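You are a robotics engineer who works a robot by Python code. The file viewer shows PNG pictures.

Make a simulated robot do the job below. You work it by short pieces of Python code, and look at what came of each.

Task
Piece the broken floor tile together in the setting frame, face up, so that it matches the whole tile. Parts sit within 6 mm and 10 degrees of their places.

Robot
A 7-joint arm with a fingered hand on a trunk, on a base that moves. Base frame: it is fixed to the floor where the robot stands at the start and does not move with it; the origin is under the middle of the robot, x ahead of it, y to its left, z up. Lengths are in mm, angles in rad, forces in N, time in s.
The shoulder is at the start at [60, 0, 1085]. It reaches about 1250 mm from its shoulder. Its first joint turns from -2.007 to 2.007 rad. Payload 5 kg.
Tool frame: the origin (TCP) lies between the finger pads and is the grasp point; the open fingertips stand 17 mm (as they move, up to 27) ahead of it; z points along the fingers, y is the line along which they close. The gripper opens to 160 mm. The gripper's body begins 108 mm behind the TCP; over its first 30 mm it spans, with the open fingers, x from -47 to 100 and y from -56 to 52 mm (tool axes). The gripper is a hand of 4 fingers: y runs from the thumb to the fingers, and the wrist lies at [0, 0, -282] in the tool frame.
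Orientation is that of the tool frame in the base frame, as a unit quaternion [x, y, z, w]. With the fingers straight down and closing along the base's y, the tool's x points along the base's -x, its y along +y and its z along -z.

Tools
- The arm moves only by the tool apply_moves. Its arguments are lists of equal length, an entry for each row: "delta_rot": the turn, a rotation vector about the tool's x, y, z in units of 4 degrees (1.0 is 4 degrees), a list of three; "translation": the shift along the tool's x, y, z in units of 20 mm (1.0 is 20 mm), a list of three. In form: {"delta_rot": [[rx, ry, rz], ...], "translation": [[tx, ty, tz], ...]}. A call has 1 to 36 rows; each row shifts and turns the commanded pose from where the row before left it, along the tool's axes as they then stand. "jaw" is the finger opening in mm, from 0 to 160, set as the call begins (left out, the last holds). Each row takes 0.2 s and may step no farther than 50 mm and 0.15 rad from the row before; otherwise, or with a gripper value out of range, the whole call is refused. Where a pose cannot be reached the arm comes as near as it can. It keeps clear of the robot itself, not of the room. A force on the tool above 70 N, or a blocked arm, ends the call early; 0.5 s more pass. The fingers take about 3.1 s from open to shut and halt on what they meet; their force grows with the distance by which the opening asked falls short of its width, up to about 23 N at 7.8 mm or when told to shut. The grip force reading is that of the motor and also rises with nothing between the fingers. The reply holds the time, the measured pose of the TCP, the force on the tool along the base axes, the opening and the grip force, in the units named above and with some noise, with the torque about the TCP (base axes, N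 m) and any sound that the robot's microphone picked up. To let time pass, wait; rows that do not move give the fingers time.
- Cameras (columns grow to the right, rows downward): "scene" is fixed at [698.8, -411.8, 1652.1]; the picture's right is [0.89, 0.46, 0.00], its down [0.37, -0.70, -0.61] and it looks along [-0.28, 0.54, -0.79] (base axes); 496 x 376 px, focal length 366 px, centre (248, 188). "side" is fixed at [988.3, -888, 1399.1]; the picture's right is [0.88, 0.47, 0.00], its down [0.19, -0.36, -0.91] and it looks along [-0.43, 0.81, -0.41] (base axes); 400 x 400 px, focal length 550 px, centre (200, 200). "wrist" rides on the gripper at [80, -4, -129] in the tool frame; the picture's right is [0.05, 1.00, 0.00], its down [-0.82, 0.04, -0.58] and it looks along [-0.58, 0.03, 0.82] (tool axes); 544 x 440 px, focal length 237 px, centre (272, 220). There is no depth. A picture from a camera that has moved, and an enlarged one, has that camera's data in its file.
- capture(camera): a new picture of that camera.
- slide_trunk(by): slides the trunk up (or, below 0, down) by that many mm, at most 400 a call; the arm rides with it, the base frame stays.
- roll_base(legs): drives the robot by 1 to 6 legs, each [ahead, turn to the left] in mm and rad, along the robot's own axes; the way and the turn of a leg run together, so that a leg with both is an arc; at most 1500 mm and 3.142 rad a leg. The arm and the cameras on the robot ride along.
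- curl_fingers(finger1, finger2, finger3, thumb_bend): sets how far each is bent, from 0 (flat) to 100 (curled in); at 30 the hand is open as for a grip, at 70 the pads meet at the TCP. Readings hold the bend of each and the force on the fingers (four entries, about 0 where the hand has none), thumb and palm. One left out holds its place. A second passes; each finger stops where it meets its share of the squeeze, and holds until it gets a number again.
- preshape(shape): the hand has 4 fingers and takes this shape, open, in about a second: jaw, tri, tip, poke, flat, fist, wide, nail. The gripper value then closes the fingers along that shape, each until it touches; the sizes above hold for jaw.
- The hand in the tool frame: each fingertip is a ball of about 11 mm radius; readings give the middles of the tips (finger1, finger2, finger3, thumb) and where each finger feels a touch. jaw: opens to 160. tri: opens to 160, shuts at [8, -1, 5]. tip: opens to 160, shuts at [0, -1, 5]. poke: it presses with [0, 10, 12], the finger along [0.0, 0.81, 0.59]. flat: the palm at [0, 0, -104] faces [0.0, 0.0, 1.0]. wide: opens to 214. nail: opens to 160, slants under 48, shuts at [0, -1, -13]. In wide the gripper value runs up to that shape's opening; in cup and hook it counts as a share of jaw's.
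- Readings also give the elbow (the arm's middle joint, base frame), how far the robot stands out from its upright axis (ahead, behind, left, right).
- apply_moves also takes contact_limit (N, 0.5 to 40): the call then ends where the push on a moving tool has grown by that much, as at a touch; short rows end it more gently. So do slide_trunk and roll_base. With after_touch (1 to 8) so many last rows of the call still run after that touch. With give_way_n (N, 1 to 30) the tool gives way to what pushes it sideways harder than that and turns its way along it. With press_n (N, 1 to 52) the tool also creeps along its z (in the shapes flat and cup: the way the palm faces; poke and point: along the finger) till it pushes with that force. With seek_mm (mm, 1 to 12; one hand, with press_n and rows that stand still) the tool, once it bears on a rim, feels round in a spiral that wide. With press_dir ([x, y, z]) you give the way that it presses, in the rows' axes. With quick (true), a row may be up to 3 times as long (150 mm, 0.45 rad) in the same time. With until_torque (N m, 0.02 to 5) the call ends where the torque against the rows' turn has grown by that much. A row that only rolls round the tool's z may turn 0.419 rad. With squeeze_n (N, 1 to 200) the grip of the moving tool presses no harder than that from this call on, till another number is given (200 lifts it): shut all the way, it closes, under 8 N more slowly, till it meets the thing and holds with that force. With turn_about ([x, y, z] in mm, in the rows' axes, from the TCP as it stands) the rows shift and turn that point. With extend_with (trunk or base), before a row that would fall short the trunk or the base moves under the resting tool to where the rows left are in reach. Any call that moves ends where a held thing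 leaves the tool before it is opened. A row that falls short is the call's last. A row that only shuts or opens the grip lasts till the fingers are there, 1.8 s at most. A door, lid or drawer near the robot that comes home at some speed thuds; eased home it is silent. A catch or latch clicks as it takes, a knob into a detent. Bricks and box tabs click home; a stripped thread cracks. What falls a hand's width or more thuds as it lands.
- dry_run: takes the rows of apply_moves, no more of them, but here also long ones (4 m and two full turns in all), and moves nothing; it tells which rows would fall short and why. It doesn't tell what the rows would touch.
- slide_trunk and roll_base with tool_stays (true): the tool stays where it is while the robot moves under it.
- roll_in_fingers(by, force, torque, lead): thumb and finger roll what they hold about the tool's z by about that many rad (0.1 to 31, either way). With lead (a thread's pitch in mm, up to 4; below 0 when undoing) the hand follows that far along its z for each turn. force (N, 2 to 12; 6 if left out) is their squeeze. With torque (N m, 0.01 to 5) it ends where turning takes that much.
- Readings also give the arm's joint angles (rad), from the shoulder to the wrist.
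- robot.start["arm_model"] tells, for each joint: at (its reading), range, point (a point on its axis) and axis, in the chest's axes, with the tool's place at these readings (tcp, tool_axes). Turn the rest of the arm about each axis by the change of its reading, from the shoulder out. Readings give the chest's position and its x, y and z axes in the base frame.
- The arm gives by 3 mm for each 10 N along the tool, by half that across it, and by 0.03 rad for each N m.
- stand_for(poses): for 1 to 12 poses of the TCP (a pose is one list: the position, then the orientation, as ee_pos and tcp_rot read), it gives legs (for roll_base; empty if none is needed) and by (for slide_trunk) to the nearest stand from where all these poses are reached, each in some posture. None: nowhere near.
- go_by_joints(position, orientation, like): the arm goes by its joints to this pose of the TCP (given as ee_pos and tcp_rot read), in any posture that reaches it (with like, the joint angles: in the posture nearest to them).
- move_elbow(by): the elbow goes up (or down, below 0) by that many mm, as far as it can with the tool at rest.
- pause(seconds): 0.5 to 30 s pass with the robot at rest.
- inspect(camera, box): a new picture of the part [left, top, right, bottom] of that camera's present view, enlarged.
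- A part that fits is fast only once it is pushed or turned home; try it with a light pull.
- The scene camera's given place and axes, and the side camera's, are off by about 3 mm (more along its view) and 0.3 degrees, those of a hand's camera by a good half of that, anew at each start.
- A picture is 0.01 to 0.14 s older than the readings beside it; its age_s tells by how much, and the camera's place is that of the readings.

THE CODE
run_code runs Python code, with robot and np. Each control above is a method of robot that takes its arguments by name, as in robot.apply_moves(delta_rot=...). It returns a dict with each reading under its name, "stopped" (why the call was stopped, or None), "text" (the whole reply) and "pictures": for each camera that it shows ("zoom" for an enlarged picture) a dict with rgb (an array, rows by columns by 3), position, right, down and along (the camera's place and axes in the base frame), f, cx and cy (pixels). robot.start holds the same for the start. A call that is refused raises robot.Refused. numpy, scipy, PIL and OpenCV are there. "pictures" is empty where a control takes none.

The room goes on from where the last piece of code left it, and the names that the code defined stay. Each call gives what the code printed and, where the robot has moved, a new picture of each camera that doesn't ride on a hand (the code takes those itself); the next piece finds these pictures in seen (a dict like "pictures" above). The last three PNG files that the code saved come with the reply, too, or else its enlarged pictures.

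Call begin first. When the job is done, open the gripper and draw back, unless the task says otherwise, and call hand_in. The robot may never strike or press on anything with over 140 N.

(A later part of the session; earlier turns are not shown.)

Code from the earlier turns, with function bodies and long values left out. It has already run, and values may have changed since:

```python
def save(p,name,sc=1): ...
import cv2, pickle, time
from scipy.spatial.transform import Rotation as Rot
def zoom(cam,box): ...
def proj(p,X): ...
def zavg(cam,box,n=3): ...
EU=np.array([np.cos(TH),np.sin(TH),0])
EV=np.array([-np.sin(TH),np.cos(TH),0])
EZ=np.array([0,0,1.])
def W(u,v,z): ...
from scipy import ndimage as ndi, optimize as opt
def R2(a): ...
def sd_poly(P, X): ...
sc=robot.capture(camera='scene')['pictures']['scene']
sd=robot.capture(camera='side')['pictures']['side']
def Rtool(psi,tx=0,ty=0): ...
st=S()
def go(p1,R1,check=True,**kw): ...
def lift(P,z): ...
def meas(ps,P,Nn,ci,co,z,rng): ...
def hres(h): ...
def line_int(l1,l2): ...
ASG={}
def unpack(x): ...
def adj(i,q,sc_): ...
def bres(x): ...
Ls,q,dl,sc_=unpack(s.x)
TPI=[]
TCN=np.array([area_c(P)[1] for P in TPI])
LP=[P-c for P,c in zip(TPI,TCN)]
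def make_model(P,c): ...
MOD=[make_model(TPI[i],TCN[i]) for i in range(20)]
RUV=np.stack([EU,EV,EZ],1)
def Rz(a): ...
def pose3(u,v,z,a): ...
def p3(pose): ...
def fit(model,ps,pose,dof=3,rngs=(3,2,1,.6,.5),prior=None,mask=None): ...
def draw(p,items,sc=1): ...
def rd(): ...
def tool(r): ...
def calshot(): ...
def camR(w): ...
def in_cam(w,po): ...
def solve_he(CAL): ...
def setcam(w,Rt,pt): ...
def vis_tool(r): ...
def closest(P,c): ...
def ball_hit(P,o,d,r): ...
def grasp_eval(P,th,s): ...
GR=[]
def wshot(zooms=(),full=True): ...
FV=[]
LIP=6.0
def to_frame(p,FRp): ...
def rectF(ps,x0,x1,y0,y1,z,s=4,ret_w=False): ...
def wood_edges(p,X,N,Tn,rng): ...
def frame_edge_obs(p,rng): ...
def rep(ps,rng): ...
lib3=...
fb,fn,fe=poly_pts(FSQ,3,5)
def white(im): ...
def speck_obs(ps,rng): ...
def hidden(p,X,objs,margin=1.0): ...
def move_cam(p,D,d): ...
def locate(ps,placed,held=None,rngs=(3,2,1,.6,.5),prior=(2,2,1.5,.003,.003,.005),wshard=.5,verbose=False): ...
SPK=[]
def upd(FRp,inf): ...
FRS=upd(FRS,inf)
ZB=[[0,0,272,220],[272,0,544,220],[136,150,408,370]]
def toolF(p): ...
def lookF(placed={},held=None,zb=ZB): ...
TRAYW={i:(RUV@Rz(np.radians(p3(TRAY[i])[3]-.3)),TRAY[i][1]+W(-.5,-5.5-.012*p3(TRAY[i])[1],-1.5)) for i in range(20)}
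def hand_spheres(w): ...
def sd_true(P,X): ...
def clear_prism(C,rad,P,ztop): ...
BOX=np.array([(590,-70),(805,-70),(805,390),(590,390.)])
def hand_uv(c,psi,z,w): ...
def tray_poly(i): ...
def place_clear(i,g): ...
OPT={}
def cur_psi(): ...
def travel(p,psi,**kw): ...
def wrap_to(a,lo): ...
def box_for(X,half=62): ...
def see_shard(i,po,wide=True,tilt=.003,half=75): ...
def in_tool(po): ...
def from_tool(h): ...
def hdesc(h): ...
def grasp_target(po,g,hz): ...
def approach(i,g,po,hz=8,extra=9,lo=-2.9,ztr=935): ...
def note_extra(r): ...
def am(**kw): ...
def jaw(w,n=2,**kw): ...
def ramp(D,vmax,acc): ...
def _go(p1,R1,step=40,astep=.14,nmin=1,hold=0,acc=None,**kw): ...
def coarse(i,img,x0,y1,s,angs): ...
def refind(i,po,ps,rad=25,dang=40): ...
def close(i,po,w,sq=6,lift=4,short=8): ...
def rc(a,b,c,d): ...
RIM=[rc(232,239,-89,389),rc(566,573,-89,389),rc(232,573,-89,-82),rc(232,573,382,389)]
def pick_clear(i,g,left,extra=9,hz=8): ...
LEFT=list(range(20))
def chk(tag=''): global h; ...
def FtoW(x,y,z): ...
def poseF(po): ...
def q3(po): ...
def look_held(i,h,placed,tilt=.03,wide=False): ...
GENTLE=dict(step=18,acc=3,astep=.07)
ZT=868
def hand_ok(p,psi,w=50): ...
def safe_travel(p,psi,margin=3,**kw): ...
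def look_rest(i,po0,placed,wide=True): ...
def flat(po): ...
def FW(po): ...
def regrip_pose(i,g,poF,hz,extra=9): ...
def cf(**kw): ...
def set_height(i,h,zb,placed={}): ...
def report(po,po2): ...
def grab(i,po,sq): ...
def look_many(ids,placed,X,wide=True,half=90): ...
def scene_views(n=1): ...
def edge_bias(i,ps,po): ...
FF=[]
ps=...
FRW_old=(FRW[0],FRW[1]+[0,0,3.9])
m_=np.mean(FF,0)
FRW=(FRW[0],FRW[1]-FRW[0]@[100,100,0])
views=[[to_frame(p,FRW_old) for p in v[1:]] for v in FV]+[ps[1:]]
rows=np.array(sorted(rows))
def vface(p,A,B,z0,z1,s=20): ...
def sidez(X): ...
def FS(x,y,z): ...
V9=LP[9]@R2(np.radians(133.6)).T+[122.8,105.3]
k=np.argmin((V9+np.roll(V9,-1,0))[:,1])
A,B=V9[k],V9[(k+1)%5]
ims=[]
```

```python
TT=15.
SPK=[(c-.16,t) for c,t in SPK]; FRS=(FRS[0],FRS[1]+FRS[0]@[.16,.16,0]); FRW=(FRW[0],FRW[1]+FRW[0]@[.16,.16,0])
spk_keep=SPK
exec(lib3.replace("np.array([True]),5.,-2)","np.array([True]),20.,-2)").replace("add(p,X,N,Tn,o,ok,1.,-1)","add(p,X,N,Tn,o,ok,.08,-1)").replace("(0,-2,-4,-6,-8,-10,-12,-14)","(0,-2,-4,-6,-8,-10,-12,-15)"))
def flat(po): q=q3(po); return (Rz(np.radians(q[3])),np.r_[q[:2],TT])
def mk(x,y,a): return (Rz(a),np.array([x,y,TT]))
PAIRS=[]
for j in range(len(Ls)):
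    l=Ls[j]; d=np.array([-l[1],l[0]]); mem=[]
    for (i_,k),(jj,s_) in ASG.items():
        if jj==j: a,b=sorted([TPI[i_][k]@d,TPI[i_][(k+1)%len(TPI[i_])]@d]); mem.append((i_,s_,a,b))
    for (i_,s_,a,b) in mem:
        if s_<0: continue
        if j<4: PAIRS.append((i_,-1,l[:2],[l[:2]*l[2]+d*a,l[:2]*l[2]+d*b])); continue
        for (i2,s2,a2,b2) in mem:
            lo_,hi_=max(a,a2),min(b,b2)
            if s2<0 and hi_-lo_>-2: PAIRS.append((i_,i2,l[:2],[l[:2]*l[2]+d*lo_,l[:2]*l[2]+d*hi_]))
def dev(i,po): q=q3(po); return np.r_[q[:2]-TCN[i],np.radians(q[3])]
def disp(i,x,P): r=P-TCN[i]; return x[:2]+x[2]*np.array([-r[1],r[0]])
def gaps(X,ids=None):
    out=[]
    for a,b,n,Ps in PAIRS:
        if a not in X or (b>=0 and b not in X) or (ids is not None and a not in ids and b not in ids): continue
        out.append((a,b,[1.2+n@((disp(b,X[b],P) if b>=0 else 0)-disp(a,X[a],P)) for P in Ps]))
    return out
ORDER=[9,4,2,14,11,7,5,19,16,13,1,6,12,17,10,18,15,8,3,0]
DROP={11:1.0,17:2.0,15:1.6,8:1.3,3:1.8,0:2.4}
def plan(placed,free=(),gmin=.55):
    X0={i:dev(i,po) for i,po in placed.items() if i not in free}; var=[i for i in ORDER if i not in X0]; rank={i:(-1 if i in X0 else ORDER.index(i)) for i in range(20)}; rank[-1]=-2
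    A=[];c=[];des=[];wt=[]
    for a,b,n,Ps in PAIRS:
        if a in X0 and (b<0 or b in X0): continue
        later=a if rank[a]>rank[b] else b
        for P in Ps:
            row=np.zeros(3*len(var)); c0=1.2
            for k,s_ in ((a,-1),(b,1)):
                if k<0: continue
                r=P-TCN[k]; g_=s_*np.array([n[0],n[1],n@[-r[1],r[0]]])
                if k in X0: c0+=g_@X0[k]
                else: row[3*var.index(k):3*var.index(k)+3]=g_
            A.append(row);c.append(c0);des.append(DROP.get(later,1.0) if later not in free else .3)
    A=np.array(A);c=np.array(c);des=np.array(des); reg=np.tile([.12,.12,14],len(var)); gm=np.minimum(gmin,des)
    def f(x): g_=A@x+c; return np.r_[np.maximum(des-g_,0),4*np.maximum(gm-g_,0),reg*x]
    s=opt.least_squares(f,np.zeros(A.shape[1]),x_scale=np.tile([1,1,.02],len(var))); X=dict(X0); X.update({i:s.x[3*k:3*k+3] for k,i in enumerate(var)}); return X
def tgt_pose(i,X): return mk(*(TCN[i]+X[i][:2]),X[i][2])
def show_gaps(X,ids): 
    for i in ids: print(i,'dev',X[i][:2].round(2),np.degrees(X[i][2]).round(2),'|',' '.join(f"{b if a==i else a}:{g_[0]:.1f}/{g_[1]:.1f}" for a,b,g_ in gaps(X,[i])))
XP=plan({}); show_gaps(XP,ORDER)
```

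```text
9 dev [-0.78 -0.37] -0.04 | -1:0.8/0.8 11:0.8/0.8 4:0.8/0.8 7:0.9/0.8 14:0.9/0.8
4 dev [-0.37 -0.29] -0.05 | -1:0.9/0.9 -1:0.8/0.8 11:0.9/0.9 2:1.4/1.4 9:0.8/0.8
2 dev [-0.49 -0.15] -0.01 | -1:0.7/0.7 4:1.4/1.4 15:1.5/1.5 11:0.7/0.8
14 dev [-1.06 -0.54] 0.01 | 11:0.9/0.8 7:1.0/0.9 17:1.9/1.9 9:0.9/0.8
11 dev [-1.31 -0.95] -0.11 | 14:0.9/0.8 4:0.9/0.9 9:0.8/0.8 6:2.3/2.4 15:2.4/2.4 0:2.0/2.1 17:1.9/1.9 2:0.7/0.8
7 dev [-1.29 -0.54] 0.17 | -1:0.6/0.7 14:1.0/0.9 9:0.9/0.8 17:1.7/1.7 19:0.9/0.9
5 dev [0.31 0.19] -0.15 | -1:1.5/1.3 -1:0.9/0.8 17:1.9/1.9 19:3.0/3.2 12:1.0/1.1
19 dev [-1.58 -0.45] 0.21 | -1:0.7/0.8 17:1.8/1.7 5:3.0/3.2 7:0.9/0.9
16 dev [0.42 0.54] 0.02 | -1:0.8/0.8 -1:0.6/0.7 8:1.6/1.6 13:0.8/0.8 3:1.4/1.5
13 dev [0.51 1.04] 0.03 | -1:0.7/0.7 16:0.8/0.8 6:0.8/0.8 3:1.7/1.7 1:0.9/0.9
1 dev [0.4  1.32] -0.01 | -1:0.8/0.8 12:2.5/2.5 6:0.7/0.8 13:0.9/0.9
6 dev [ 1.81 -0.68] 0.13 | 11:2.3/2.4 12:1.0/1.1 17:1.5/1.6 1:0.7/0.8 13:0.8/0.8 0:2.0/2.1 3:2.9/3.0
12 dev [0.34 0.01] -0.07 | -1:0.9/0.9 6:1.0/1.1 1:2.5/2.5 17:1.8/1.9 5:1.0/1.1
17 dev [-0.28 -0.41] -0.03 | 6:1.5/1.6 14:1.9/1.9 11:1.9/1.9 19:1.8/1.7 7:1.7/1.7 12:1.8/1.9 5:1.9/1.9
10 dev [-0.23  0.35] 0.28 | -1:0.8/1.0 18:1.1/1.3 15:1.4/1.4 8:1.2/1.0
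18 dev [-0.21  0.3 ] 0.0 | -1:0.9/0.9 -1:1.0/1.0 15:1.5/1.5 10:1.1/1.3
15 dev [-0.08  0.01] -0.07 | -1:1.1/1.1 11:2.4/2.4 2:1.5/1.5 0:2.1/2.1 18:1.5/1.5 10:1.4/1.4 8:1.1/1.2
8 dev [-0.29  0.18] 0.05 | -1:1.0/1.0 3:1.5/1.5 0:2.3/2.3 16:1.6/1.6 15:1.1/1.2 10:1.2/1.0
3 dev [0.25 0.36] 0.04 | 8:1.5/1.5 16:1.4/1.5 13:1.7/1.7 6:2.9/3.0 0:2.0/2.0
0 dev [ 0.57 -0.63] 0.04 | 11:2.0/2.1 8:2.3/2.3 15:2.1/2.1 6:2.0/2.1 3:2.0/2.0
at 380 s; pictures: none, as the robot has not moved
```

```python
lib7=r'''
def fpoly(i,po): return LP[i]@po[0][:2,:2].T+po[1][:2]
LIPS=[rc(-25,-.6,-25,225),rc(200.6,225,-25,225),rc(-25,225,-25,-.6),rc(-25,225,200.6,225)]
def min_tcp_z(i,g,po,placed,opn=4.5):
    """lowest TCP height (frame coords) at which the tips clear floor, lip and placed shards"""
    R=po[0][:2,:2]; y=R@[np.cos(g['th']),np.sin(g['th'])]; x=np.array([-y[1],y[0]]); bf=R@g['bf']+po[1][:2]; bt=R@g['bt']+po[1][:2]; sp=[]
    for o in (-2.5,opn-2):
        f=bf+y*o; t=bt-y*o
        sp+=[(f,6.2,11),(f+y*8,-2,11),(f-y*1.5+x*3,15,4),(f-y*1.5-x*3,15,4),(f+y*5,12,4),(t,4.6,13),(t-y*3.5+x*4,15.3,4),(t-y*3.5-x*4,15.3,4),(t-y*8,8,6)]
    z=19.3
    for P,ht in [(P,LIP) for P in LIPS]+[(fpoly(k,p),TT) for k,p in placed.items() if k!=i]:
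        for c,zz,r in sp:
            d=0 if sd_poly(P,c)<0 else closest(P,c)[1]
            if d<r+.7: z=max(z,ht+zz+np.sqrt(max(0,(r+.7)**2-d*d))-.7)
    return z
def grab(i,po,w,sq=8):
    jaw(w-1,3,squeeze_n=sq); r=cf(finger1=0,finger3=0,finger2=80,thumb_bend=80); r=rd()
    if min(r['finger forces'][1],r['finger forces'][4])<1.5: r=cf(finger2=80,thumb_bend=80); r=rd()
    po,inf,im=see_shard(i,po,True,.05); h=in_tool(po); print(' held',hdesc(h),r['finger forces'],r['bend'])
    r=go(st.p+[0,0,3],st.R,check=False,step=1.5,hold=2)
    po,inf,im=see_shard(i,from_tool(h),True,.1); h=in_tool(po); print(' lifted',hdesc(h),inf['n'],r['finger forces'])
    return h
def tool_for(h,tgt,level=True):
    Rw,tw=FW(tgt); R=Rw@h[0].T
    if not level: R=Rtool(np.arctan2(R[:,1]@EV,R[:,1]@EU))
    return tw-R@h[1]+[0,0,1.2],R
def perr(po,tgt):
    return tgt[1]-po[1],Rot.from_matrix(tgt[0]@po[0].T).as_rotvec()
def correct(po,tgt,gain=1.,dz=None,step=2.5,hold=1,**kw):
    e,w=perr(po,tgt); w=w*[.7,.7,1]*(np.abs(w)>np.radians([.35,.35,.1])); D=Rot.from_rotvec(FRW[0]@w).as_matrix()
    e=e*[gain,gain,1]
    if dz is not None: e[2]=dz
    return go(st.p+FRW[0]@e,D@st.R,check=False,step=step,hold=hold,**kw)
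def at_h(tgt,zb): return (tgt[0],np.r_[tgt[1][:2],zb+TT])
def mingap(i,po,placed):
    X={k:dev(k,p) for k,p in placed.items()}; X[i]=dev(i,po); G_=gaps(X,[i]); return min([min(g_[2]) for g_ in G_]+[9])
def servo(i,h,tgt,placed,tol=.25,n=7,verbose=False):
    for k in range(n):
        po,h,ps,inf,li=look_held(i,h,placed); e,w=perr(po,tgt)
        if verbose: print('   ',e.round(2),np.degrees(w).round(2))
        if (np.linalg.norm(e[:2])<tol and abs(e[2])<.45 and abs(w[2])<.005) or k==n-1: break
        r=correct(po,tgt,1. if np.linalg.norm(e[:2])>.8 else .8)
        if r['stopped']: raise RuntimeError(r['stopped'])
    print(f'  zb {po[1][2]-TT:.1f} err {e[:2].round(2)} rot {np.degrees(w).round(2)} tries {k} mingap {mingap(i,po,placed):.2f} | {hdesc(h)} n {inf["n"]} {li["n"]} F {st.r["force"]}')
    return po,h,ps
def bring(i,h,tgt,placed,via=None,lo=-4.1):
    p,R=tool_for(h,at_h(tgt,TT+8),False); psi=wrap_to(np.arctan2(R[:,1]@EV,R[:,1]@EU),lo)
    go(np.r_[st.p[:2],ZT],st.R,step=6,acc=2,check=False)
    po,inf,im=see_shard(i,from_tool(h),False,.1); h=in_tool(po)
    if via is not None:
        for u,v,a in via: safe_travel(W(u,v,ZT),psi if a is None else cur_psi() if a=='same' else a,**GENTLE)
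    safe_travel(np.r_[p[:2],ZT],psi,**GENTLE)
    po,inf,im=see_shard(i,from_tool(h),True,.1); h=in_tool(po)
    p,R=tool_for(h,at_h(tgt,TT+5)); go(p,R,step=4,acc=2,hold=1,check=False)
    return servo(i,h,at_h(tgt,TT+4),placed,tol=.5,n=4)
def lower(i,g,h,tgt,placed,po,tol=.25):
    zf=max(min_tcp_z(i,g,tgt,placed)+.4-h[1][2]-TT,0.); nb=[b if a==i else a for a,b,n,Ps in PAIRS if i in (a,b)]
    zs=[]
    if any(k in placed for k in nb): zs+=[TT+1.3,TT-2.5]
    if -1 in nb: zs+=[LIP+1.3]
    zs=[z for z in zs if z>zf+1.2]+[max(zf,.9)]; print('  release height',round(zf,1),'stages',np.round(zs,1))
    for z in zs:
        h0=h; r=correct(po,at_h(tgt,z),0.,step=2,contact_limit=5)
        if r['stopped']: raise RuntimeError('touch while lowering')
        po,h,ps=servo(i,h,at_h(tgt,z),placed,tol=tol)
        if np.linalg.norm(h[1]-h0[1])>.8 or Rot.from_matrix(h[0]@h0[0].T).magnitude()>.03: raise RuntimeError('shard moved in the fingers')
    if zf<.9:
        go(st.p-[0,0,po[1][2]-TT+.2],st.R,check=False,hold=1); po,h,ps=servo(i,h,at_h(tgt,0),placed,n=1)
    return po,h,ps
def release(i,po,placed,up=True):
    b=st.r['bend']; r=cf(finger2=b[1]-2.5,thumb_bend=b[3]-2.5)
    if max(r['finger forces'])>.5: print('  still touching',r['finger forces'],r.get('touch'))
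    go(st.p+[0,0,6],st.R,check=False,step=2); go(np.r_[st.p[:2],FRW[1][2]+62],Rtool(cur_psi()),check=False,step=10,acc=4,hold=1,jaw=80.)
    return survey(i,flat(po),placed)
def survey(i,po0,placed):
    v=wshot([box_for(FtoW(*po0[1]),100)]+ZB,full=False); ps=[to_frame(p,FRW) for p in v]
    ps,li=locate(ps,{k:p for k,p in placed.items() if np.linalg.norm(p[1]-po0[1])>75 and k!=i},(i,po0))
    p6,inf=fit(MOD[i],ps[:1],po0,dof=6,rngs=(4,3,2,1,.6,.4),prior=[8,8,3,.1,.1,.15]); p3_,inf3=fit(MOD[i],ps[:1],flat(p6),dof=3,rngs=(1.5,1,.6,.4))
    print(f'  rests: z {p6[1][2]:.1f} tilt {q3(p6)[4:].round(1)} moved {(q3(p3_)-q3(po0))[[0,1,3]].round(2)} n {inf["n"]} {inf3["n"]} {li["n"]}')
    placed[i]=p3_
    for k in list(placed):
        if k!=i and np.linalg.norm(placed[k][1]-po0[1])<=75:
            p,f_=fit(MOD[k],ps,placed[k],dof=3,rngs=(2,1,.6,.4),prior=[1.5,1.5,1e-4,1e-6,1e-6,.03]); d=(q3(p)-q3(placed[k]))[[0,1,3]]
            if f_['n']>100 and f_['sd'][:2].max()<.1:
                if np.abs(d).max()>.35: print('  neighbour',k,'moved',d.round(2),f_['n'])
                placed[k]=p
    show_gaps({k:dev(k,p) for k,p in placed.items()},[i])
    return ps
def pic(ps,placed,name='a.png',extra=()): save(draw(ps[0],[(LP[k],p,(255,0,255)) for k,p in placed.items()]+list(extra),2),name)
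'''
exec(lib7)
PLACED={}; i=9; g=OPT[9][0]; cur=mk(122.8,105.3,np.radians(133.6))
po,im=approach(i,g,FW(cur),hz=6.8,lo=-3.0,ztr=900); h=grab(i,po,g['w'])
tgt=tgt_pose(i,XP); po,h,ps=bring(i,h,tgt,PLACED); print(st.r['joint angles'])
po,h,ps=lower(i,g,h,tgt,PLACED,po); pic(ps,{i:po})
```

```text
ready 9 at [3.92 1.04 6.61] tilt(x,y) [-0.16 -0.06] yaw -104.78 359 err [0.37 0.92 0.2 ]
 held at [4.34 2.45 7.18] tilt(x,y) [-0.15 -0.1 ] yaw -104.66 [0.0, 3.7, 0.0, 0.0, 3.8, 0.1] [0.0, 63.0, 13.0, 64.0]
 lifted at [4.31 2.51 7.55] tilt(x,y) [-0.68 -0.5 ] yaw -104.69 339 [0.0, 3.6, 0.1, 0.1, 3.4, 0.0]
  zb 19.2 err [0.05 0.42] rot [-0.21 -0.11  0.01] tries 2 mingap 0.40 | at [4.17 2.53 8.06] tilt(x,y) [-1.01 -0.7 ] yaw -104.61 n 331 (210, 23, 0) F [0.1, -0.8, -0.6]
[-0.134, 0.969, -0.955, 1.593, 0.86, 1.051, 1.854]
  release height 0.0 stages [7.3 0.9]
  zb 7.8 err [0.23 0.71] rot [-0.22 -0.17  0.01] tries 6 mingap 0.11 | at [4.23 2.52 7.99] tilt(x,y) [-1.03 -0.62] yaw -104.59 n 336 (184, 22, 0) F [0.8, 0.0, -1.0]
  zb 1.3 err [-0.08  0.14] rot [-0.29 -0.32  0.09] tries 3 mingap 0.65 | at [4.3  2.36 7.81] tilt(x,y) [ 0.86 -0.14] yaw -104.75 n 341 (184, 21, 0) F [0.4, 1.2, -0.5]
Traceback (most recent call last):
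  File "code62", line 96, in <module>
    po,h,ps=lower(i,g,h,tgt,PLACED,po); pic(ps,{i:po})
            ~~~~~^^^^^^^^^^^^^^^^^^^^^
RuntimeError: shard moved in the fingers
at 410 s; pictures: scene, side, 911_zoom.png, 912_zoom.png, 913_zoom.png
```

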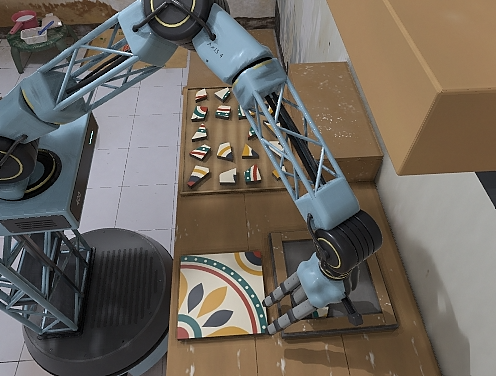

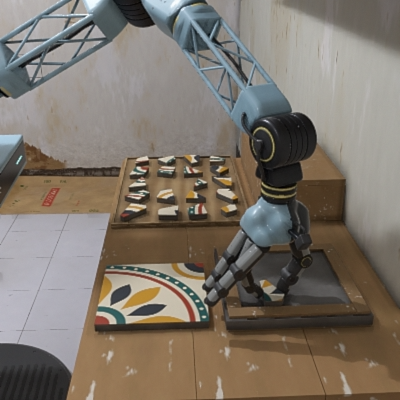

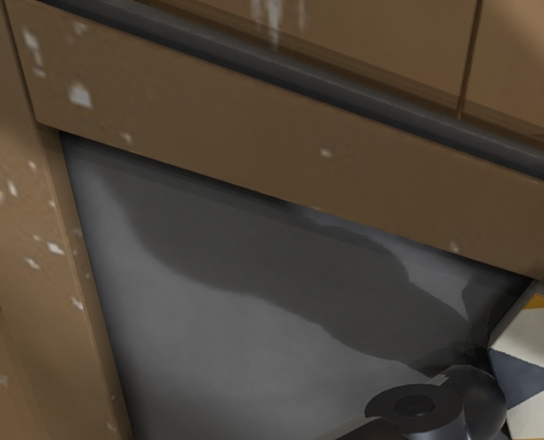

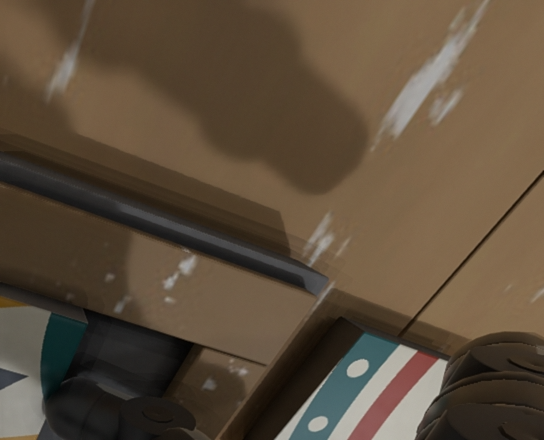

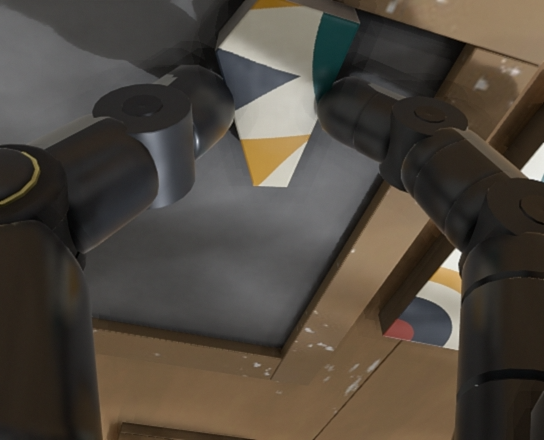

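```python
po,h,ps=servo(i,h,at_h(tgt,.9),PLACED,n=1)
go(st.p-[0,0,po[1][2]-TT-.2],st.R,check=False,hold=1); po,h,ps=servo(i,h,at_h(tgt,0),PLACED,n=1)
ps=release(i,po,PLACED); pic(ps,PLACED); LEFT.remove(9)
# step response of the arm, seen by the camera
rng_=np.random.default_rng(0); prev=None; rec=[]
for k in range(24):
    d=np.zeros(3) if k==0 else rng_.normal(0,[.4,.4,.2])
    go(st.p+FRW[0]@d,st.R,check=False,hold=1 if k<12 else 4)
    v=wshot(ZB,full=False); q,li=locate([to_frame(p,FRW) for p in v],PLACED,rngs=(2,1,.6)); pt=toolF(q[0])[1]; c=FRW[0].T@(st.p-FRW[1])
    rec.append(np.r_[d,pt-c,0*d if prev is None else pt-prev]); prev=pt
print(np.round(rec,2))
```

```text
zb 1.3 err [-0.09  0.14] rot [-0.33 -0.24  0.09] tries 0 mingap 0.66 | at [4.29 2.36 7.82] tilt(x,y) [ 0.84 -0.23] yaw -104.75 n 334 (176, 21, 0) F [0.4, 1.2, -0.5]
  zb 1.0 err [-0.36 -0.01] rot [-0.29 -0.28  0.09] tries 0 mingap 0.81 | at [4.32 2.36 7.77] tilt(x,y) [ 0.88 -0.17] yaw -104.74 n 335 (196, 21, 0) F [-0.2, 0.8, -1.0]
  rests: z 14.4 tilt [-0.5 -0.5] moved [ 0.55 -0.62  0.02] n 326 324 (221, 23, 0)
9 dev [ 0.13 -0.98] -0.12 | -1:0.3/0.2
[[ 0.    0.    0.    0.04 -0.56 -1.36  0.    0.    0.  ]
 [ 0.05 -0.05  0.13 -0.02 -0.51 -1.51 -0.01 -0.   -0.02]
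 [ 0.04 -0.21  0.07 -0.05 -1.44 -0.66  0.02 -1.14  0.92]
 [ 0.52  0.38 -0.14  0.86 -0.63 -1.94  1.42  1.19 -1.42]
 [-0.51 -0.25  0.01  0.03 -1.61 -1.87 -1.33 -1.24  0.07]
 [-0.93 -0.09 -0.25  0.17 -1.32 -1.93 -0.79  0.21 -0.31]
 [-0.29 -0.22 -0.06  0.52 -0.99 -1.72  0.06  0.11  0.14]
 [ 0.16  0.42 -0.03  0.43 -1.37 -0.77  0.07  0.04  0.93]
 [ 0.55 -0.27  0.07  1.28 -0.96 -0.89  1.39  0.14 -0.05]
 [ 0.36  0.04 -0.15  0.67 -1.25 -0.95 -0.25 -0.25 -0.21]
 [-0.37 -0.18  0.04  1.03 -1.03 -0.99 -0.01  0.04 -0.  ]
 [-0.4  -0.08 -0.03  0.37 -0.93 -1.18 -1.07  0.01 -0.22]
 [ 0.22  0.09  0.07  0.35 -0.97 -1.18  0.19  0.04  0.07]
 [-0.26 -0.05  0.16  0.59 -0.94 -1.33 -0.02 -0.02  0.01]
 [ 0.6  -0.5   0.3   0.05 -1.43 -0.79  0.06 -0.99  0.84]
 [ 0.54  0.31  0.05  0.68 -0.8  -1.03  1.17  0.94 -0.19]
 [-0.13  0.58  0.39  0.91 -1.42 -0.55  0.1  -0.03  0.87]
 [ 0.72  0.53  0.07  1.32 -1.02 -0.85  1.13  0.92 -0.22]
 [-0.48 -0.    0.13  0.94 -0.92 -1.1  -0.86  0.1  -0.13]
 [-0.52  0.16  0.09  0.56 -1.01 -1.38 -0.9   0.07 -0.19]
 [ 0.28 -0.47 -0.13  0.26 -0.55 -1.26 -0.02 -0.02 -0.01]
 [-0.17 -0.47  0.35  0.6  -1.31 -0.95  0.16 -1.22  0.66]
 [-0.2   0.13 -0.05  0.76 -1.42 -0.91 -0.03  0.02 -0.01]
 [ 0.63  0.53  0.13  1.3  -1.01 -1.2   1.17  0.93 -0.16]]
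at 434 s; pictures: scene, side, a.png
```

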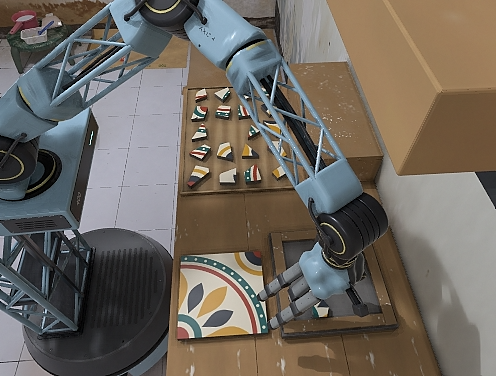

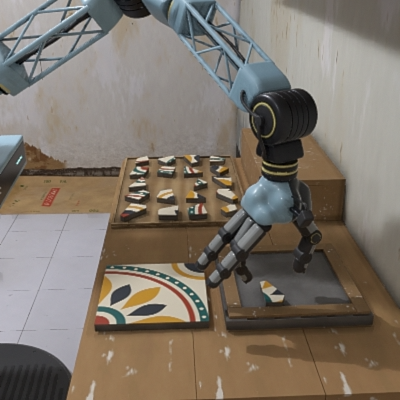

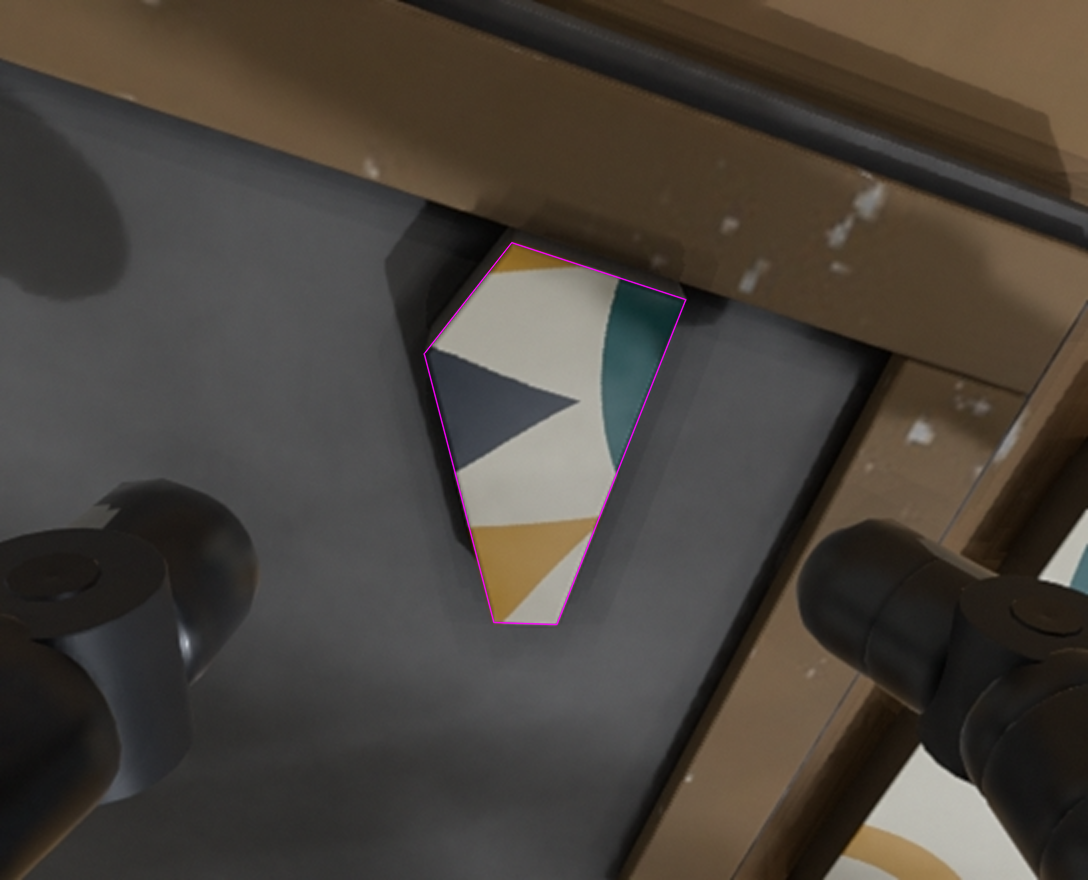

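```python
def fine(e,hold=1):
    """shift the TCP sideways by e (world) by turning about the wrist point"""
    a=st.R[:,2]*282; w=np.cross(a,e)/282**2; D=Rot.from_rotvec(w).as_matrix()
    return go(st.p-a+D@a,D@st.R,check=False,hold=hold)
rec=[]; prev=None
for k in range(16):
    d=np.zeros(3) if k==0 else rng_.normal(0,[.35,.35,1e-9])
    fine(FRW[0]@d)
    v=wshot(ZB,full=False); q,li=locate([to_frame(p,FRW) for p in v],PLACED,rngs=(2,1,.6)); pt=toolF(q[0])[1]; c=FRW[0].T@(st.p-FRW[1])
    rec.append(np.r_[d,pt-c,0*d if prev is None else pt-prev]); prev=pt
print(np.round(rec,2))
VIEWS=[]
for ps_,z in ((-165,45),(-90,45),(0,45),(80,45)):
    go(np.r_[st.p[:2],FRW[1][2]+62],Rtool(cur_psi()),check=False); travel(FtoW(*PLACED[9][1][:2],62),np.radians(ps_)); go(FtoW(*PLACED[9][1][:2],z),st.R,hold=2,check=False)
    v=wshot([box_for(FtoW(*PLACED[9][1]),70)]+ZB,full=False); q,li=locate([to_frame(p,FRW) for p in v],{},(9,PLACED[9])); VIEWS.append(q[0])
    print(ps_,q3(fit(MOD[9],q[:1],PLACED[9],dof=6,rngs=(2,1,.6,.4))[0]).round(2),q3(fit(MOD[9],q[:1],PLACED[9],dof=3,rngs=(2,1,.6,.4))[0]).round(2),li['n'])
po,inf=fit(MOD[9],VIEWS,PLACED[9],dof=6,rngs=(2,1,.6,.4)); print('all',q3(po).round(2))
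for q in VIEWS: print(edge_bias(9,[q],po))
```

```text
[[ 0.    0.    0.    1.29 -1.01 -1.18  0.    0.    0.  ]
 [-0.77  0.02  0.    1.03 -0.96 -0.5  -1.03  0.07  0.69]
 [ 0.35 -0.22  0.    0.8  -0.77 -0.56  0.12 -0.03 -0.06]
 [-0.46 -0.23  0.    0.11 -1.66 -0.78 -1.15 -1.12 -0.22]
 [ 0.02  0.7   0.    0.24 -1.19 -0.99  0.15  1.18 -0.21]
 [-0.22 -0.13 -0.    0.56 -1.16 -0.04  0.1  -0.11  0.95]
 [-0.45  0.22  0.    1.03 -1.37 -0.14  0.02  0.01 -0.1 ]
 [ 0.45 -0.26  0.    0.61 -1.32 -0.59  0.03 -0.21 -0.45]
 [-0.1   0.55 -0.    0.73 -2.04 -0.76  0.02 -0.17 -0.16]
 [-0.26  0.09  0.    1.   -2.12 -0.71  0.01  0.01  0.04]
 [ 0.06 -0.2  -0.   -0.06 -1.91 -1.01 -1.    0.01 -0.29]
 [-0.49  0.18  0.    0.28 -1.7  -1.42 -0.15  0.39 -0.41]
 [-0.06 -0.38  0.    0.26 -1.17 -1.25 -0.08  0.15  0.16]
 [-0.45 -0.25  0.   -0.18 -0.95 -1.38 -0.89 -0.03 -0.12]
 [-0.79  0.14 -0.    0.48 -1.04 -1.45 -0.13  0.04 -0.07]
 [ 0.04 -0.03  0.    0.45 -0.96 -1.48  0.01  0.06 -0.03]]
-165 [57.65 29.58 14.28 -0.21 -0.16 -0.44] [57.81 29.24 15.   -0.1  -0.    0.  ] (188, 23, 0)
-90 [57.81 29.32 15.3  -0.1  -0.86  0.15] [57.71 29.28 15.   -0.19 -0.    0.  ] (77, 9, 0)
0 [57.57 28.59 14.01 -0.01 -0.57  0.48] [57.62 29.04 15.    0.02  0.   -0.  ] (104, 10, 0)
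80 [57.83 29.26 14.94 -0.31  0.76  0.55] [57.8  29.22 15.   -0.11  0.    0.  ] (180, 21, 0)
all [57.75 29.22 15.06 -0.16  0.05  0.08]
[-0.05, -0.11, -0.05, 0.02, -0.1, -0.04]
[-0.02, -0.17, -0.05, 0.09, -0.04, -0.04]
[0.0, -0.18, -0.35, -0.19, 0.07, 0.04]
[-0.05, -0.07, -0.08, -0.01, -0.15, -0.02]
at 457 s; pictures: scene, side, 1121_zoom.png, 1122_zoom.png, 1123_zoom.png
```

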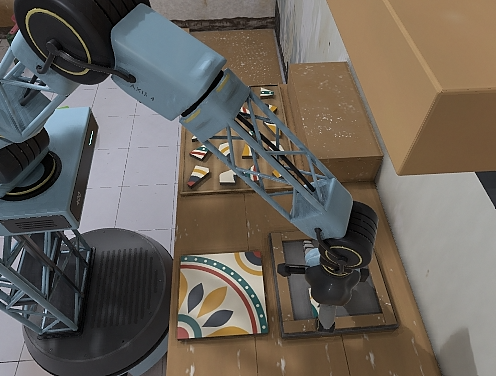

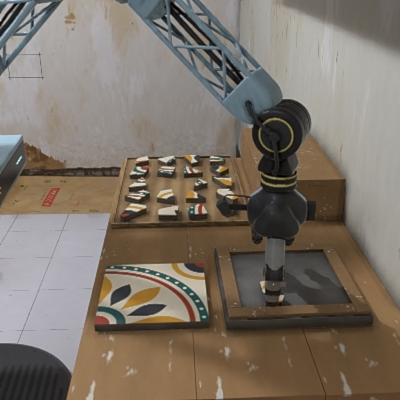

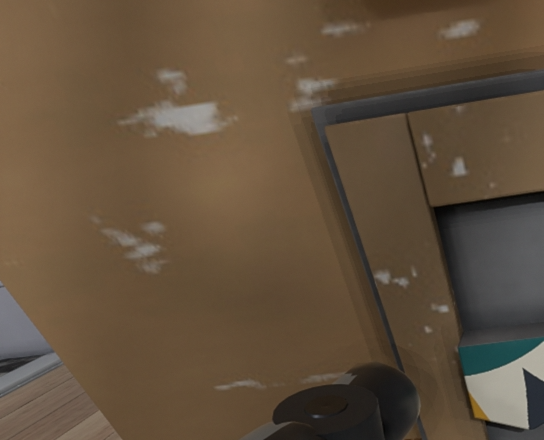

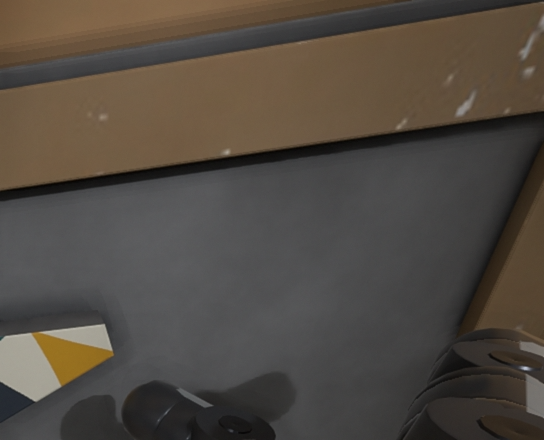

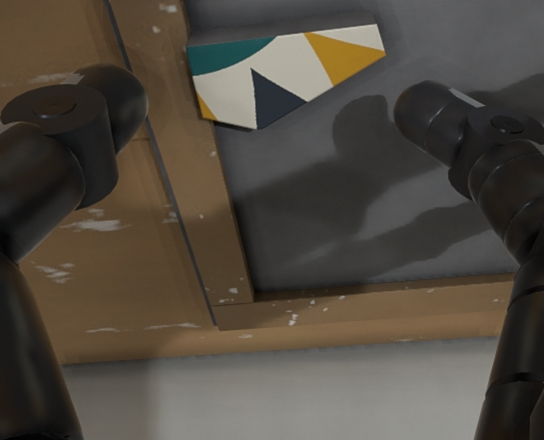

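```python
PLACED[9]=flat(po)
go(np.r_[st.p[:2],FRW[1][2]+90],Rtool(cur_psi()),check=False); travel(W(440,-170,935),np.radians(60)); print(st.r['joint angles'],st.r['elbow'])
FRD=(FRS[0].copy(),FRS[1].copy())
sz=[zavg('side',[x,y,x+66,y+66],3) for y in (238,268) for x in (212,262,305)]
for it in range(2):
    q,li=locate([to_frame(p,FRD) for p in sz],{},(9,PLACED[9]),rngs=(6,5,3,2,1,.6,.5),prior=(4,4,4,.004,.004,.006)); FRD=upd(FRD,li); print(li['n'],li['rms'],li['sd'].round(3),np.abs([o[1] for o in speck_obs(q,1.2)]).mean(0))
q=[to_frame(p,FRD) for p in sz]; print('side',q3(fit(MOD[9],q,PLACED[9],dof=3,rngs=(2,1,.6))[0]).round(2))
sv=scene_views(); print('scene',q3(fit(MOD[9],sv,PLACED[9],dof=3,rngs=(2,1,.6))[0]).round(2)); print('both',q3(fit(MOD[9],sv+q,PLACED[9],dof=6,rngs=(2,1,.6))[0]).round(2),q3(PLACED[9]).round(2))
```

```text
[0.079, 0.358, -0.049, 2.068, 0.019, 0.717, -1.152] [159.3, -56.7, 1538.4]
(271, 32, 0) 0.21 [0.047 0.176 0.112 0.    0.    0.   ] [0.01877654 0.03007157]
(273, 32, 0) 0.21 [0.047 0.179 0.113 0.    0.    0.   ] [0.01881143 0.02957408]
side [57.87 29.26 15.   -0.11  0.   -0.  ]
scene [57.84 29.26 15.   -0.08  0.    0.  ]
both [57.85 29.26 14.99 -0.11  0.31 -0.05] [57.75 29.22 15.   -0.16  0.   -0.  ]
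at 460 s; pictures: scene, side, 1147_zoom.png, 1148_zoom.png, 1149_zoom.png
```

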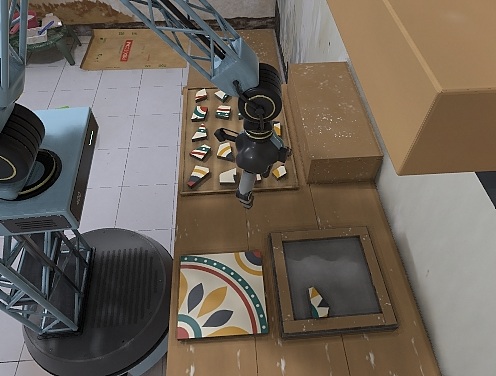

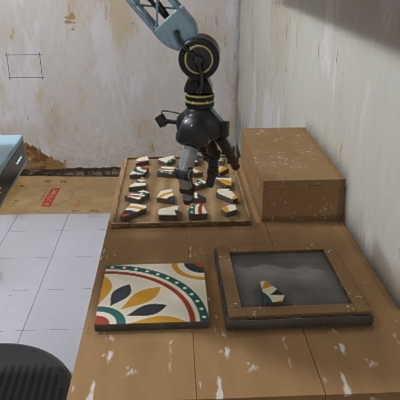

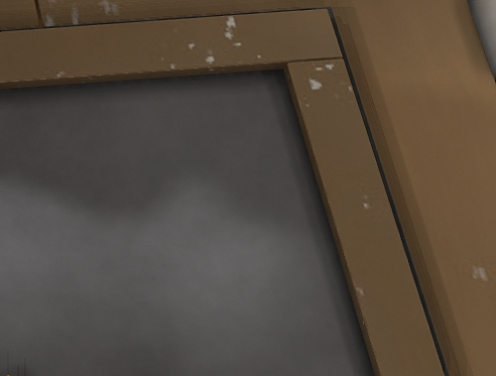

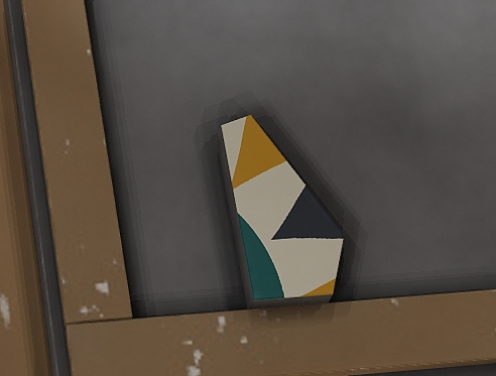

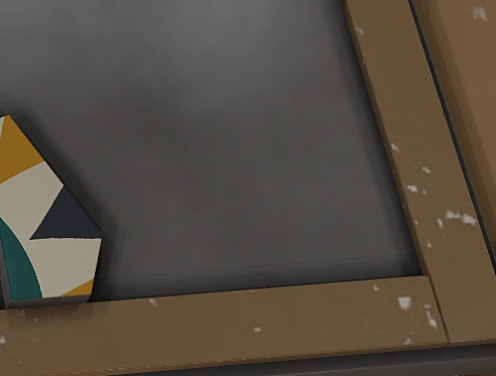

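```python
lib8=r'''
def ext_views(X):
    out=[]
    c=proj(to_frame(sc,FRS),X); out.append(to_frame(zoom('scene',[c[0]-41,c[1]-31,c[0]+41,c[1]+31]),FRS))
    c=proj(to_frame(sd,FRD),X); out.append(to_frame(zoom('side',[c[0]-33,c[1]-33,c[0]+33,c[1]+33]),FRD))
    return out
def hand_mask(Rt,pt,w):
    S_=hand_spheres(w-4); C=np.vstack([S_,(S_[:-1]+S_[1:])[[2,3,4,5,7,8,9,10]]/2,[(0,0,-130,50),(0,0,-170,45),(0,50,-80,15),(30,60,-85,15),(-30,60,-85,15),(0,0,-220,35),(0,0,-282,65)]]); Cw=C[:,:3]@Rt.T+pt
    def m(p,X):
        if p['position'][2]<450: return np.ones(len(X),bool)
        d=p['position']-X; d/=np.linalg.norm(d,axis=1)[:,None]; r=Cw[None]-X[:,None]; s=np.maximum((r*d[:,None]).sum(2),0)
        return (np.linalg.norm(r-s[...,None]*d[:,None],axis=2)>C[:,3]).all(1)
    return m
def look_held(i,h,placed,tilt=.03,wide=False):
    pw=from_tool(h); v=wshot([box_for(pw[1],72)]+ZB,full=False); ps=[to_frame(p,FRW) for p in v]
    po,inf=fit(MOD[i],ps[:1],poseF(pw),dof=6,rngs=(5,4,3,2,1,.6,.4) if wide else (1.5,1,.6,.4),prior=[8,8,3,tilt,tilt,.15])
    ps,li=locate(ps,placed,(i,po),rngs=(3,2,1,.5)); po=(li['D']@po[0],li['D']@po[1]+li['d']); Rt,pt=toolF(ps[0])
    ev=ext_views(po[1]); po2,inf2=fit(MOD[i],ps[:1]+ev,po,dof=6,rngs=(1.5,1,.6,.4),prior=[2,2,1,.01,.01,.02],mask=hand_mask(Rt,pt,st.w))
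    inf['ext']=[int((o&(np.abs(f)<.35)).sum()) for o,f in zip(inf2['oks'][1:],inf2['offs'][1:])]; inf['dz']=round(float(po2[1][2]-po[1][2]),2)
    if abs(inf['dz'])<1.6: po=po2
    return po,(Rt.T@po[0],Rt.T@(po[1]-pt)),ps+ev,inf,li
def cmdF(): return FRW[0].T@(st.p-FRW[1])
def moff():
    w=.8**np.arange(len(st.off))[::-1]; return (np.array(st.off)*w[:,None]).sum(0)/w.sum()
def aim(tgt,po=None,dither=0.,step=2.5,**kw):
    R=st.R
    if po is not None:
        e,w=perr(po,tgt); w=w*[.8,.8,.9]*(np.abs(w)>np.radians([.3,.3,.12])); R=Rot.from_rotvec(FRW[0]@w).as_matrix()@R
    c=tgt[1]-moff()+rng_.normal(0,1,3)*[dither,dither,dither*.7]
    r=go(FtoW(*c),R,check=False,step=step,hold=1,**kw)
    if r['stopped']: raise RuntimeError(r['stopped'])
def servo(i,h,tgt,placed,tol=.35,n=8,nmin=1,verbose=False):
    for k in range(n):
        po,h,ps,inf,li=look_held(i,h,placed); e,w=perr(po,tgt); st.off=(st.off+[po[1]-cmdF()])[-8:]; st.last=(po,h,ps)
        if verbose: print('   ',e.round(2),np.degrees(w).round(2))
        if (k>=nmin-1 and np.linalg.norm(e[:2])<tol and abs(e[2])<.55 and abs(w[2])<.005 and np.abs(w[:2]).max()<.014) or k==n-1: break
        aim(tgt,po,.12 if k else 0)
    print(f'  zb {po[1][2]-TT:.1f} err {e[:2].round(2)} rot {np.degrees(w).round(2)} tries {k} gap {mingap(i,po,placed):.2f} | {hdesc(h)} n {inf["n"]} ext {inf["ext"]} dz {inf["dz"]} {li["n"]}')
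    return po,h,ps
def roomy(i,tgt,placed,walls,want=1.6):
    X={k:dev(k,p) for k,p in placed.items() if k!=i}; x0=dev(i,tgt)
    def f(x):
        X[i]=x; G_=np.array([g_ for a,b,gg in gaps(X,[i]) if walls or b>=0 for g_ in gg])
        return np.r_[np.maximum(want-G_,0)**1.5,(x-x0)*[.15,.15,12]]
    x=opt.least_squares(f,x0,x_scale=[1,1,.02]).x; return mk(*(TCN[i]+x[:2]),x[2])
def grab(i,po,w,sq=8):
    st.w=w; jaw(w+2,3,squeeze_n=sq); r=cf(finger1=0,finger3=0,finger2=80,thumb_bend=80); r=rd()
    if min(r['finger forces'][1],r['finger forces'][4])<1.5: r=cf(finger2=80,thumb_bend=80); r=rd()
    po,inf,im=see_shard(i,po,True,.05); h=in_tool(po); print(' held',hdesc(h),r['finger forces'],r['bend'])
    r=go(st.p+[0,0,3],st.R,check=False,step=1.5,hold=2)
    po,inf,im=see_shard(i,from_tool(h),True,.1); h1=in_tool(po); print(' lifted',hdesc(h1),inf['n'],r['finger forces'])
    if r['stopped'] or np.linalg.norm(h1[1]-h[1])>1.2 or min(r['finger forces'][1],r['finger forces'][4])<1.5: st.h=h1; raise RuntimeError('grip is doubtful')
    return h1
def bring(i,h,tgt,placed,via=None,lo=-4.1):
    p,R=tool_for(h,at_h(tgt,TT+8),False); psi=wrap_to(np.arctan2(R[:,1]@EV,R[:,1]@EU),lo)
    go(np.r_[st.p[:2],ZT],st.R,step=6,acc=2,check=False)
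    po,inf,im=see_shard(i,from_tool(h),False,.1); h=in_tool(po)
    for u,v,a in via or []: safe_travel(W(u,v,ZT),psi if a is None else cur_psi() if a=='same' else a,**GENTLE)
    safe_travel(np.r_[p[:2],ZT],psi,**GENTLE)
    po,inf,im=see_shard(i,from_tool(h),True,.1); h=in_tool(po); t1=at_h(roomy(i,tgt,placed,False),TT+4)
    p,R=tool_for(h,t1); go(p+[0,0,1],R,step=4,acc=2,hold=1,check=False); st.off=[]
    return servo(i,h,t1,placed,tol=.6,n=5,nmin=3)
def lower(i,g,h,tgt,placed,po,tol=.35):
    zf=max(min_tcp_z(i,g,tgt,placed)+.4-h[1][2]-TT,0.); nb=[b if a==i else a for a,b,n,Ps in PAIRS if i in (a,b)]
    t1=roomy(i,tgt,placed,False); t2=roomy(i,tgt,placed,True); S_=[]
    if any(k in placed for k in nb): S_+=[(TT+1.5,t1),(TT-3,t1)]
    if -1 in nb: S_+=[(LIP+1.5,t2),(LIP-3,t2)]
    S_=[s for s in S_ if s[0]>zf+1.2]; ze=max(zf,1.1)
    if S_ and S_[-1][0] in (TT+1.5,LIP+1.5): S_.append((ze,S_[-1][1]))
    S_.append((ze,tgt)); print('  release height',round(zf,1),'stages',np.round([s[0] for s in S_],1))
    for k,(z,t_) in enumerate(S_):
        h0=h; aim(at_h(t_,z),step=1.5,contact_limit=6); last=k==len(S_)-1
        po,h,ps=servo(i,h,at_h(t_,z),placed,tol=tol if last or z in (TT+1.5,LIP+1.5) else 1.,nmin=2 if z in (TT+1.5,LIP+1.5) else 1)
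        if np.linalg.norm(h[1]-h0[1])>1.1 or Rot.from_matrix(h[0]@h0[0].T).magnitude()>.04: raise RuntimeError('shard moved in the fingers')
    if zf<1.1:
        go(st.p-[0,0,po[1][2]-TT+.3],st.R,check=False,hold=1); po,h,ps=servo(i,h,at_h(tgt,0),placed,n=1)
    return po,h,ps
def scene_check(placed,ids=None):
    sv=scene_views()+[to_frame(zoom('side',[x,y,x+66,y+66]),FRD) for y in (244,) for x in (228,262,292)]
    for k in ids or list(placed):
        p,f_=fit(MOD[k],sv[:4],placed[k],dof=3,rngs=(2,1,.6,.4)); p6,f6=fit(MOD[k],sv,p,dof=6,rngs=(1.5,1,.6,.4),prior=[3,3,3,.1,.1,.1]); d=(q3(p)-q3(placed[k]))[[0,1,3]]; q=q3(p6)
        if np.abs(d).max()>.3 or abs(q[2]-TT)>.35 or np.abs(q[4:]).max()>1 or f_['n']<120: print('  scene:',k,'moved',d.round(2),'z',q[2].round(2),'tilt',q[4:].round(1),f_['n'])
        if f_['n']>=120: placed[k]=p
    return sv
def pickG(i,th): return min(GR[i],key=lambda g:g['cost']+3*abs((np.degrees(g['th'])-th+180)%360-180))
'''
exec(lib8)
def pick_clear(i,g,left,extra=9,hz=7):
    q=p3(TRAYW[i]); a=np.radians(q[3]); C,rad=hand_uv(q[:2]+R2(a)@g['mid'],a+g['th'],820.5+hz,g['w']+extra)
    cs=min([clear_prism(C[:9],rad[:9],tray_poly(j),820.5) for j in left if j!=i and np.linalg.norm(TRAYW[j][1]-TRAYW[i][1])<140]+[99])
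    rr=rad[[0,1,7]]+[0,.8,2.3]
    return [round(float(x),1) for x in (cs,min(clear_prism(C[[0,1,7]],rr,P,811.5) for P in RIM),min(99,clear_prism(C,rad,BOX,905)))]
def options(i,ths):
    for th in ths:
        g=pickG(i,th); print(i,f"th{np.degrees(g['th']):.0f} ang{g['ang']:.0f} com{g['com']:.1f} w{g['w']:.0f} psi{(np.degrees(g['th'])+p3(TRAYW[i])[3]+180)%360-180:.0f}",pick_clear(i,g,LEFT),'wall',round(min(99,place_clear(i,g))),'tcp z',round(min_tcp_z(i,g,tgt_pose(i,XP),PLACED),1))
sv=scene_check(PLACED); XP=plan(PLACED); options(4,[96,279,0,180])
```

```text
4 th96 ang10 com0.0 w60 psi-98 [6.4, 28.3, 99.0] wall 99 tcp z 25.3
4 th279 ang9 com0.0 w60 psi85 [1.7, 31.1, 99.0] wall 99 tcp z 25.0
4 th0 ang0 com0.0 w41 psi166 [1.7, 1.5, 99.0] wall 99 tcp z 34.0
4 th180 ang0 com0.0 w41 psi-14 [3.0, -1.6, 99.0] wall 99 tcp z 34.3
at 460 s; pictures: 1155_zoom.png, 1156_zoom.png, 1157_zoom.png
```

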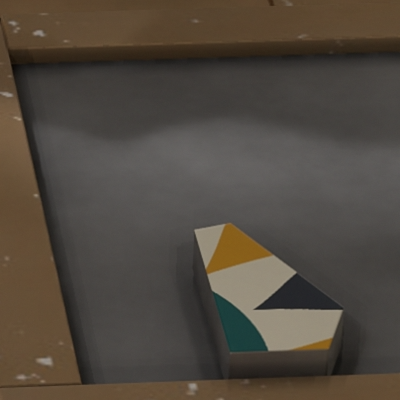

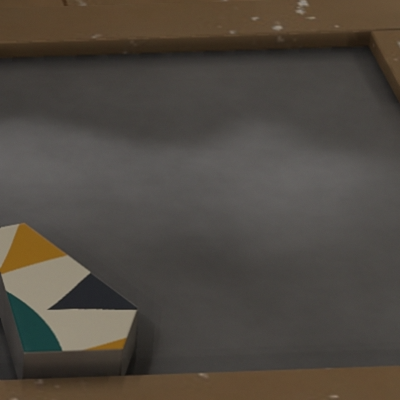

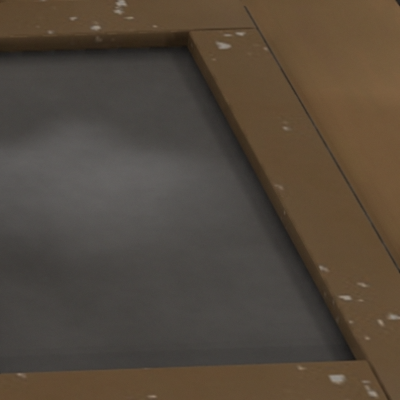

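```python
lib9=r'''
def approach(i,g,po,hz=7.3,extra=9,lo=-2.95,ztr=930):
    p,psi=grasp_target(po,g,hz); psi=wrap_to(psi,lo)
    if st.p[2]<ztr-1: go(np.r_[st.p[:2],ztr],Rtool(cur_psi()),step=25,acc=8)
    safe_travel(np.r_[p[:2],ztr],psi,jaw=float(g['w']+extra),step=35,acc=10)
    assert hand_ok(p,psi,g['w']+extra)>3
    go(p+[0,0,38],Rtool(psi),hold=2,step=25,acc=8,contact_limit=None) if False else go(p+[0,0,38],Rtool(psi),hold=2,step=25,acc=8)
    po=refind(i,po,wshot([box_for(po[1],95)],full=False),rad=14,dang=15)
    p,psi=grasp_target(po,g,hz); go(p+[0,0,15],Rtool(psi),hold=1,step=10)
    po,inf,im=see_shard(i,po,False); assert inf['n']>120,inf['n']; p,psi=grasp_target(po,g,hz)
    r=go(p,Rtool(psi),step=5,hold=1,contact_limit=4)
    if r['stopped']: raise RuntimeError('touch on the way down')
    for k in range(4):
        po,inf,im=see_shard(i,po,False); p,psi=grasp_target(po,g,hz); e=p-st.p
        if abs(e[2])<.45 and np.linalg.norm(e[:2])<1.: break
        if k<3: r=go(st.p+e*.8,Rtool(psi),check=False,hold=1)
    print('ready',i,hdesc(in_tool(po)),inf['n'],'err',e.round(2),st.r['finger forces']); return po,im
'''
exec(lib9)
i=4; g=pickG(4,96); tgt=tgt_pose(i,XP)
po,im=approach(i,g,TRAYW[i]); h=grab(i,po,g['w'])
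po,h,ps=bring(i,h,tgt,PLACED,via=[(400,-200,None)]); print(st.r['joint angles']); pic(ps,{**PLACED,i:po})
```

```text
refind 4 0.92 [0.  2.9 0.1 0.2] 382
ready 4 at [-1.41 -0.34  7.61] tilt(x,y) [0.08 0.  ] yaw -6.34 365 err [-0.23  0.72 -0.31] [0.0, 0.1, 0.0, 0.0, 0.0, 0.0]
 held at [-2.26  4.98  6.98] tilt(x,y) [ 0.74 -1.59] yaw -6.08 [0.0, 5.8, 0.0, 0.0, 6.3, 0.1] [1.0, 54.0, 8.0, 57.0]
 lifted at [-1.71  5.4   6.8 ] tilt(x,y) [ 0.05 -2.99] yaw -6.44 341 [0.0, 5.7, 0.0, 0.0, 5.7, 0.0]
  zb 20.0 err [0.11 0.55] rot [ 0.23 -0.41 -0.01] tries 4 gap 0.31 | at [-1.86  5.49  7.02] tilt(x,y) [ 0.48 -3.49] yaw -6.55 n 395 ext [69, 181] dz 0.26 (205, 19, 116)
[0.66, 0.705, 0.188, 1.656, -0.101, 0.824, -2.096]
at 497 s; pictures: scene, side, a.png
```

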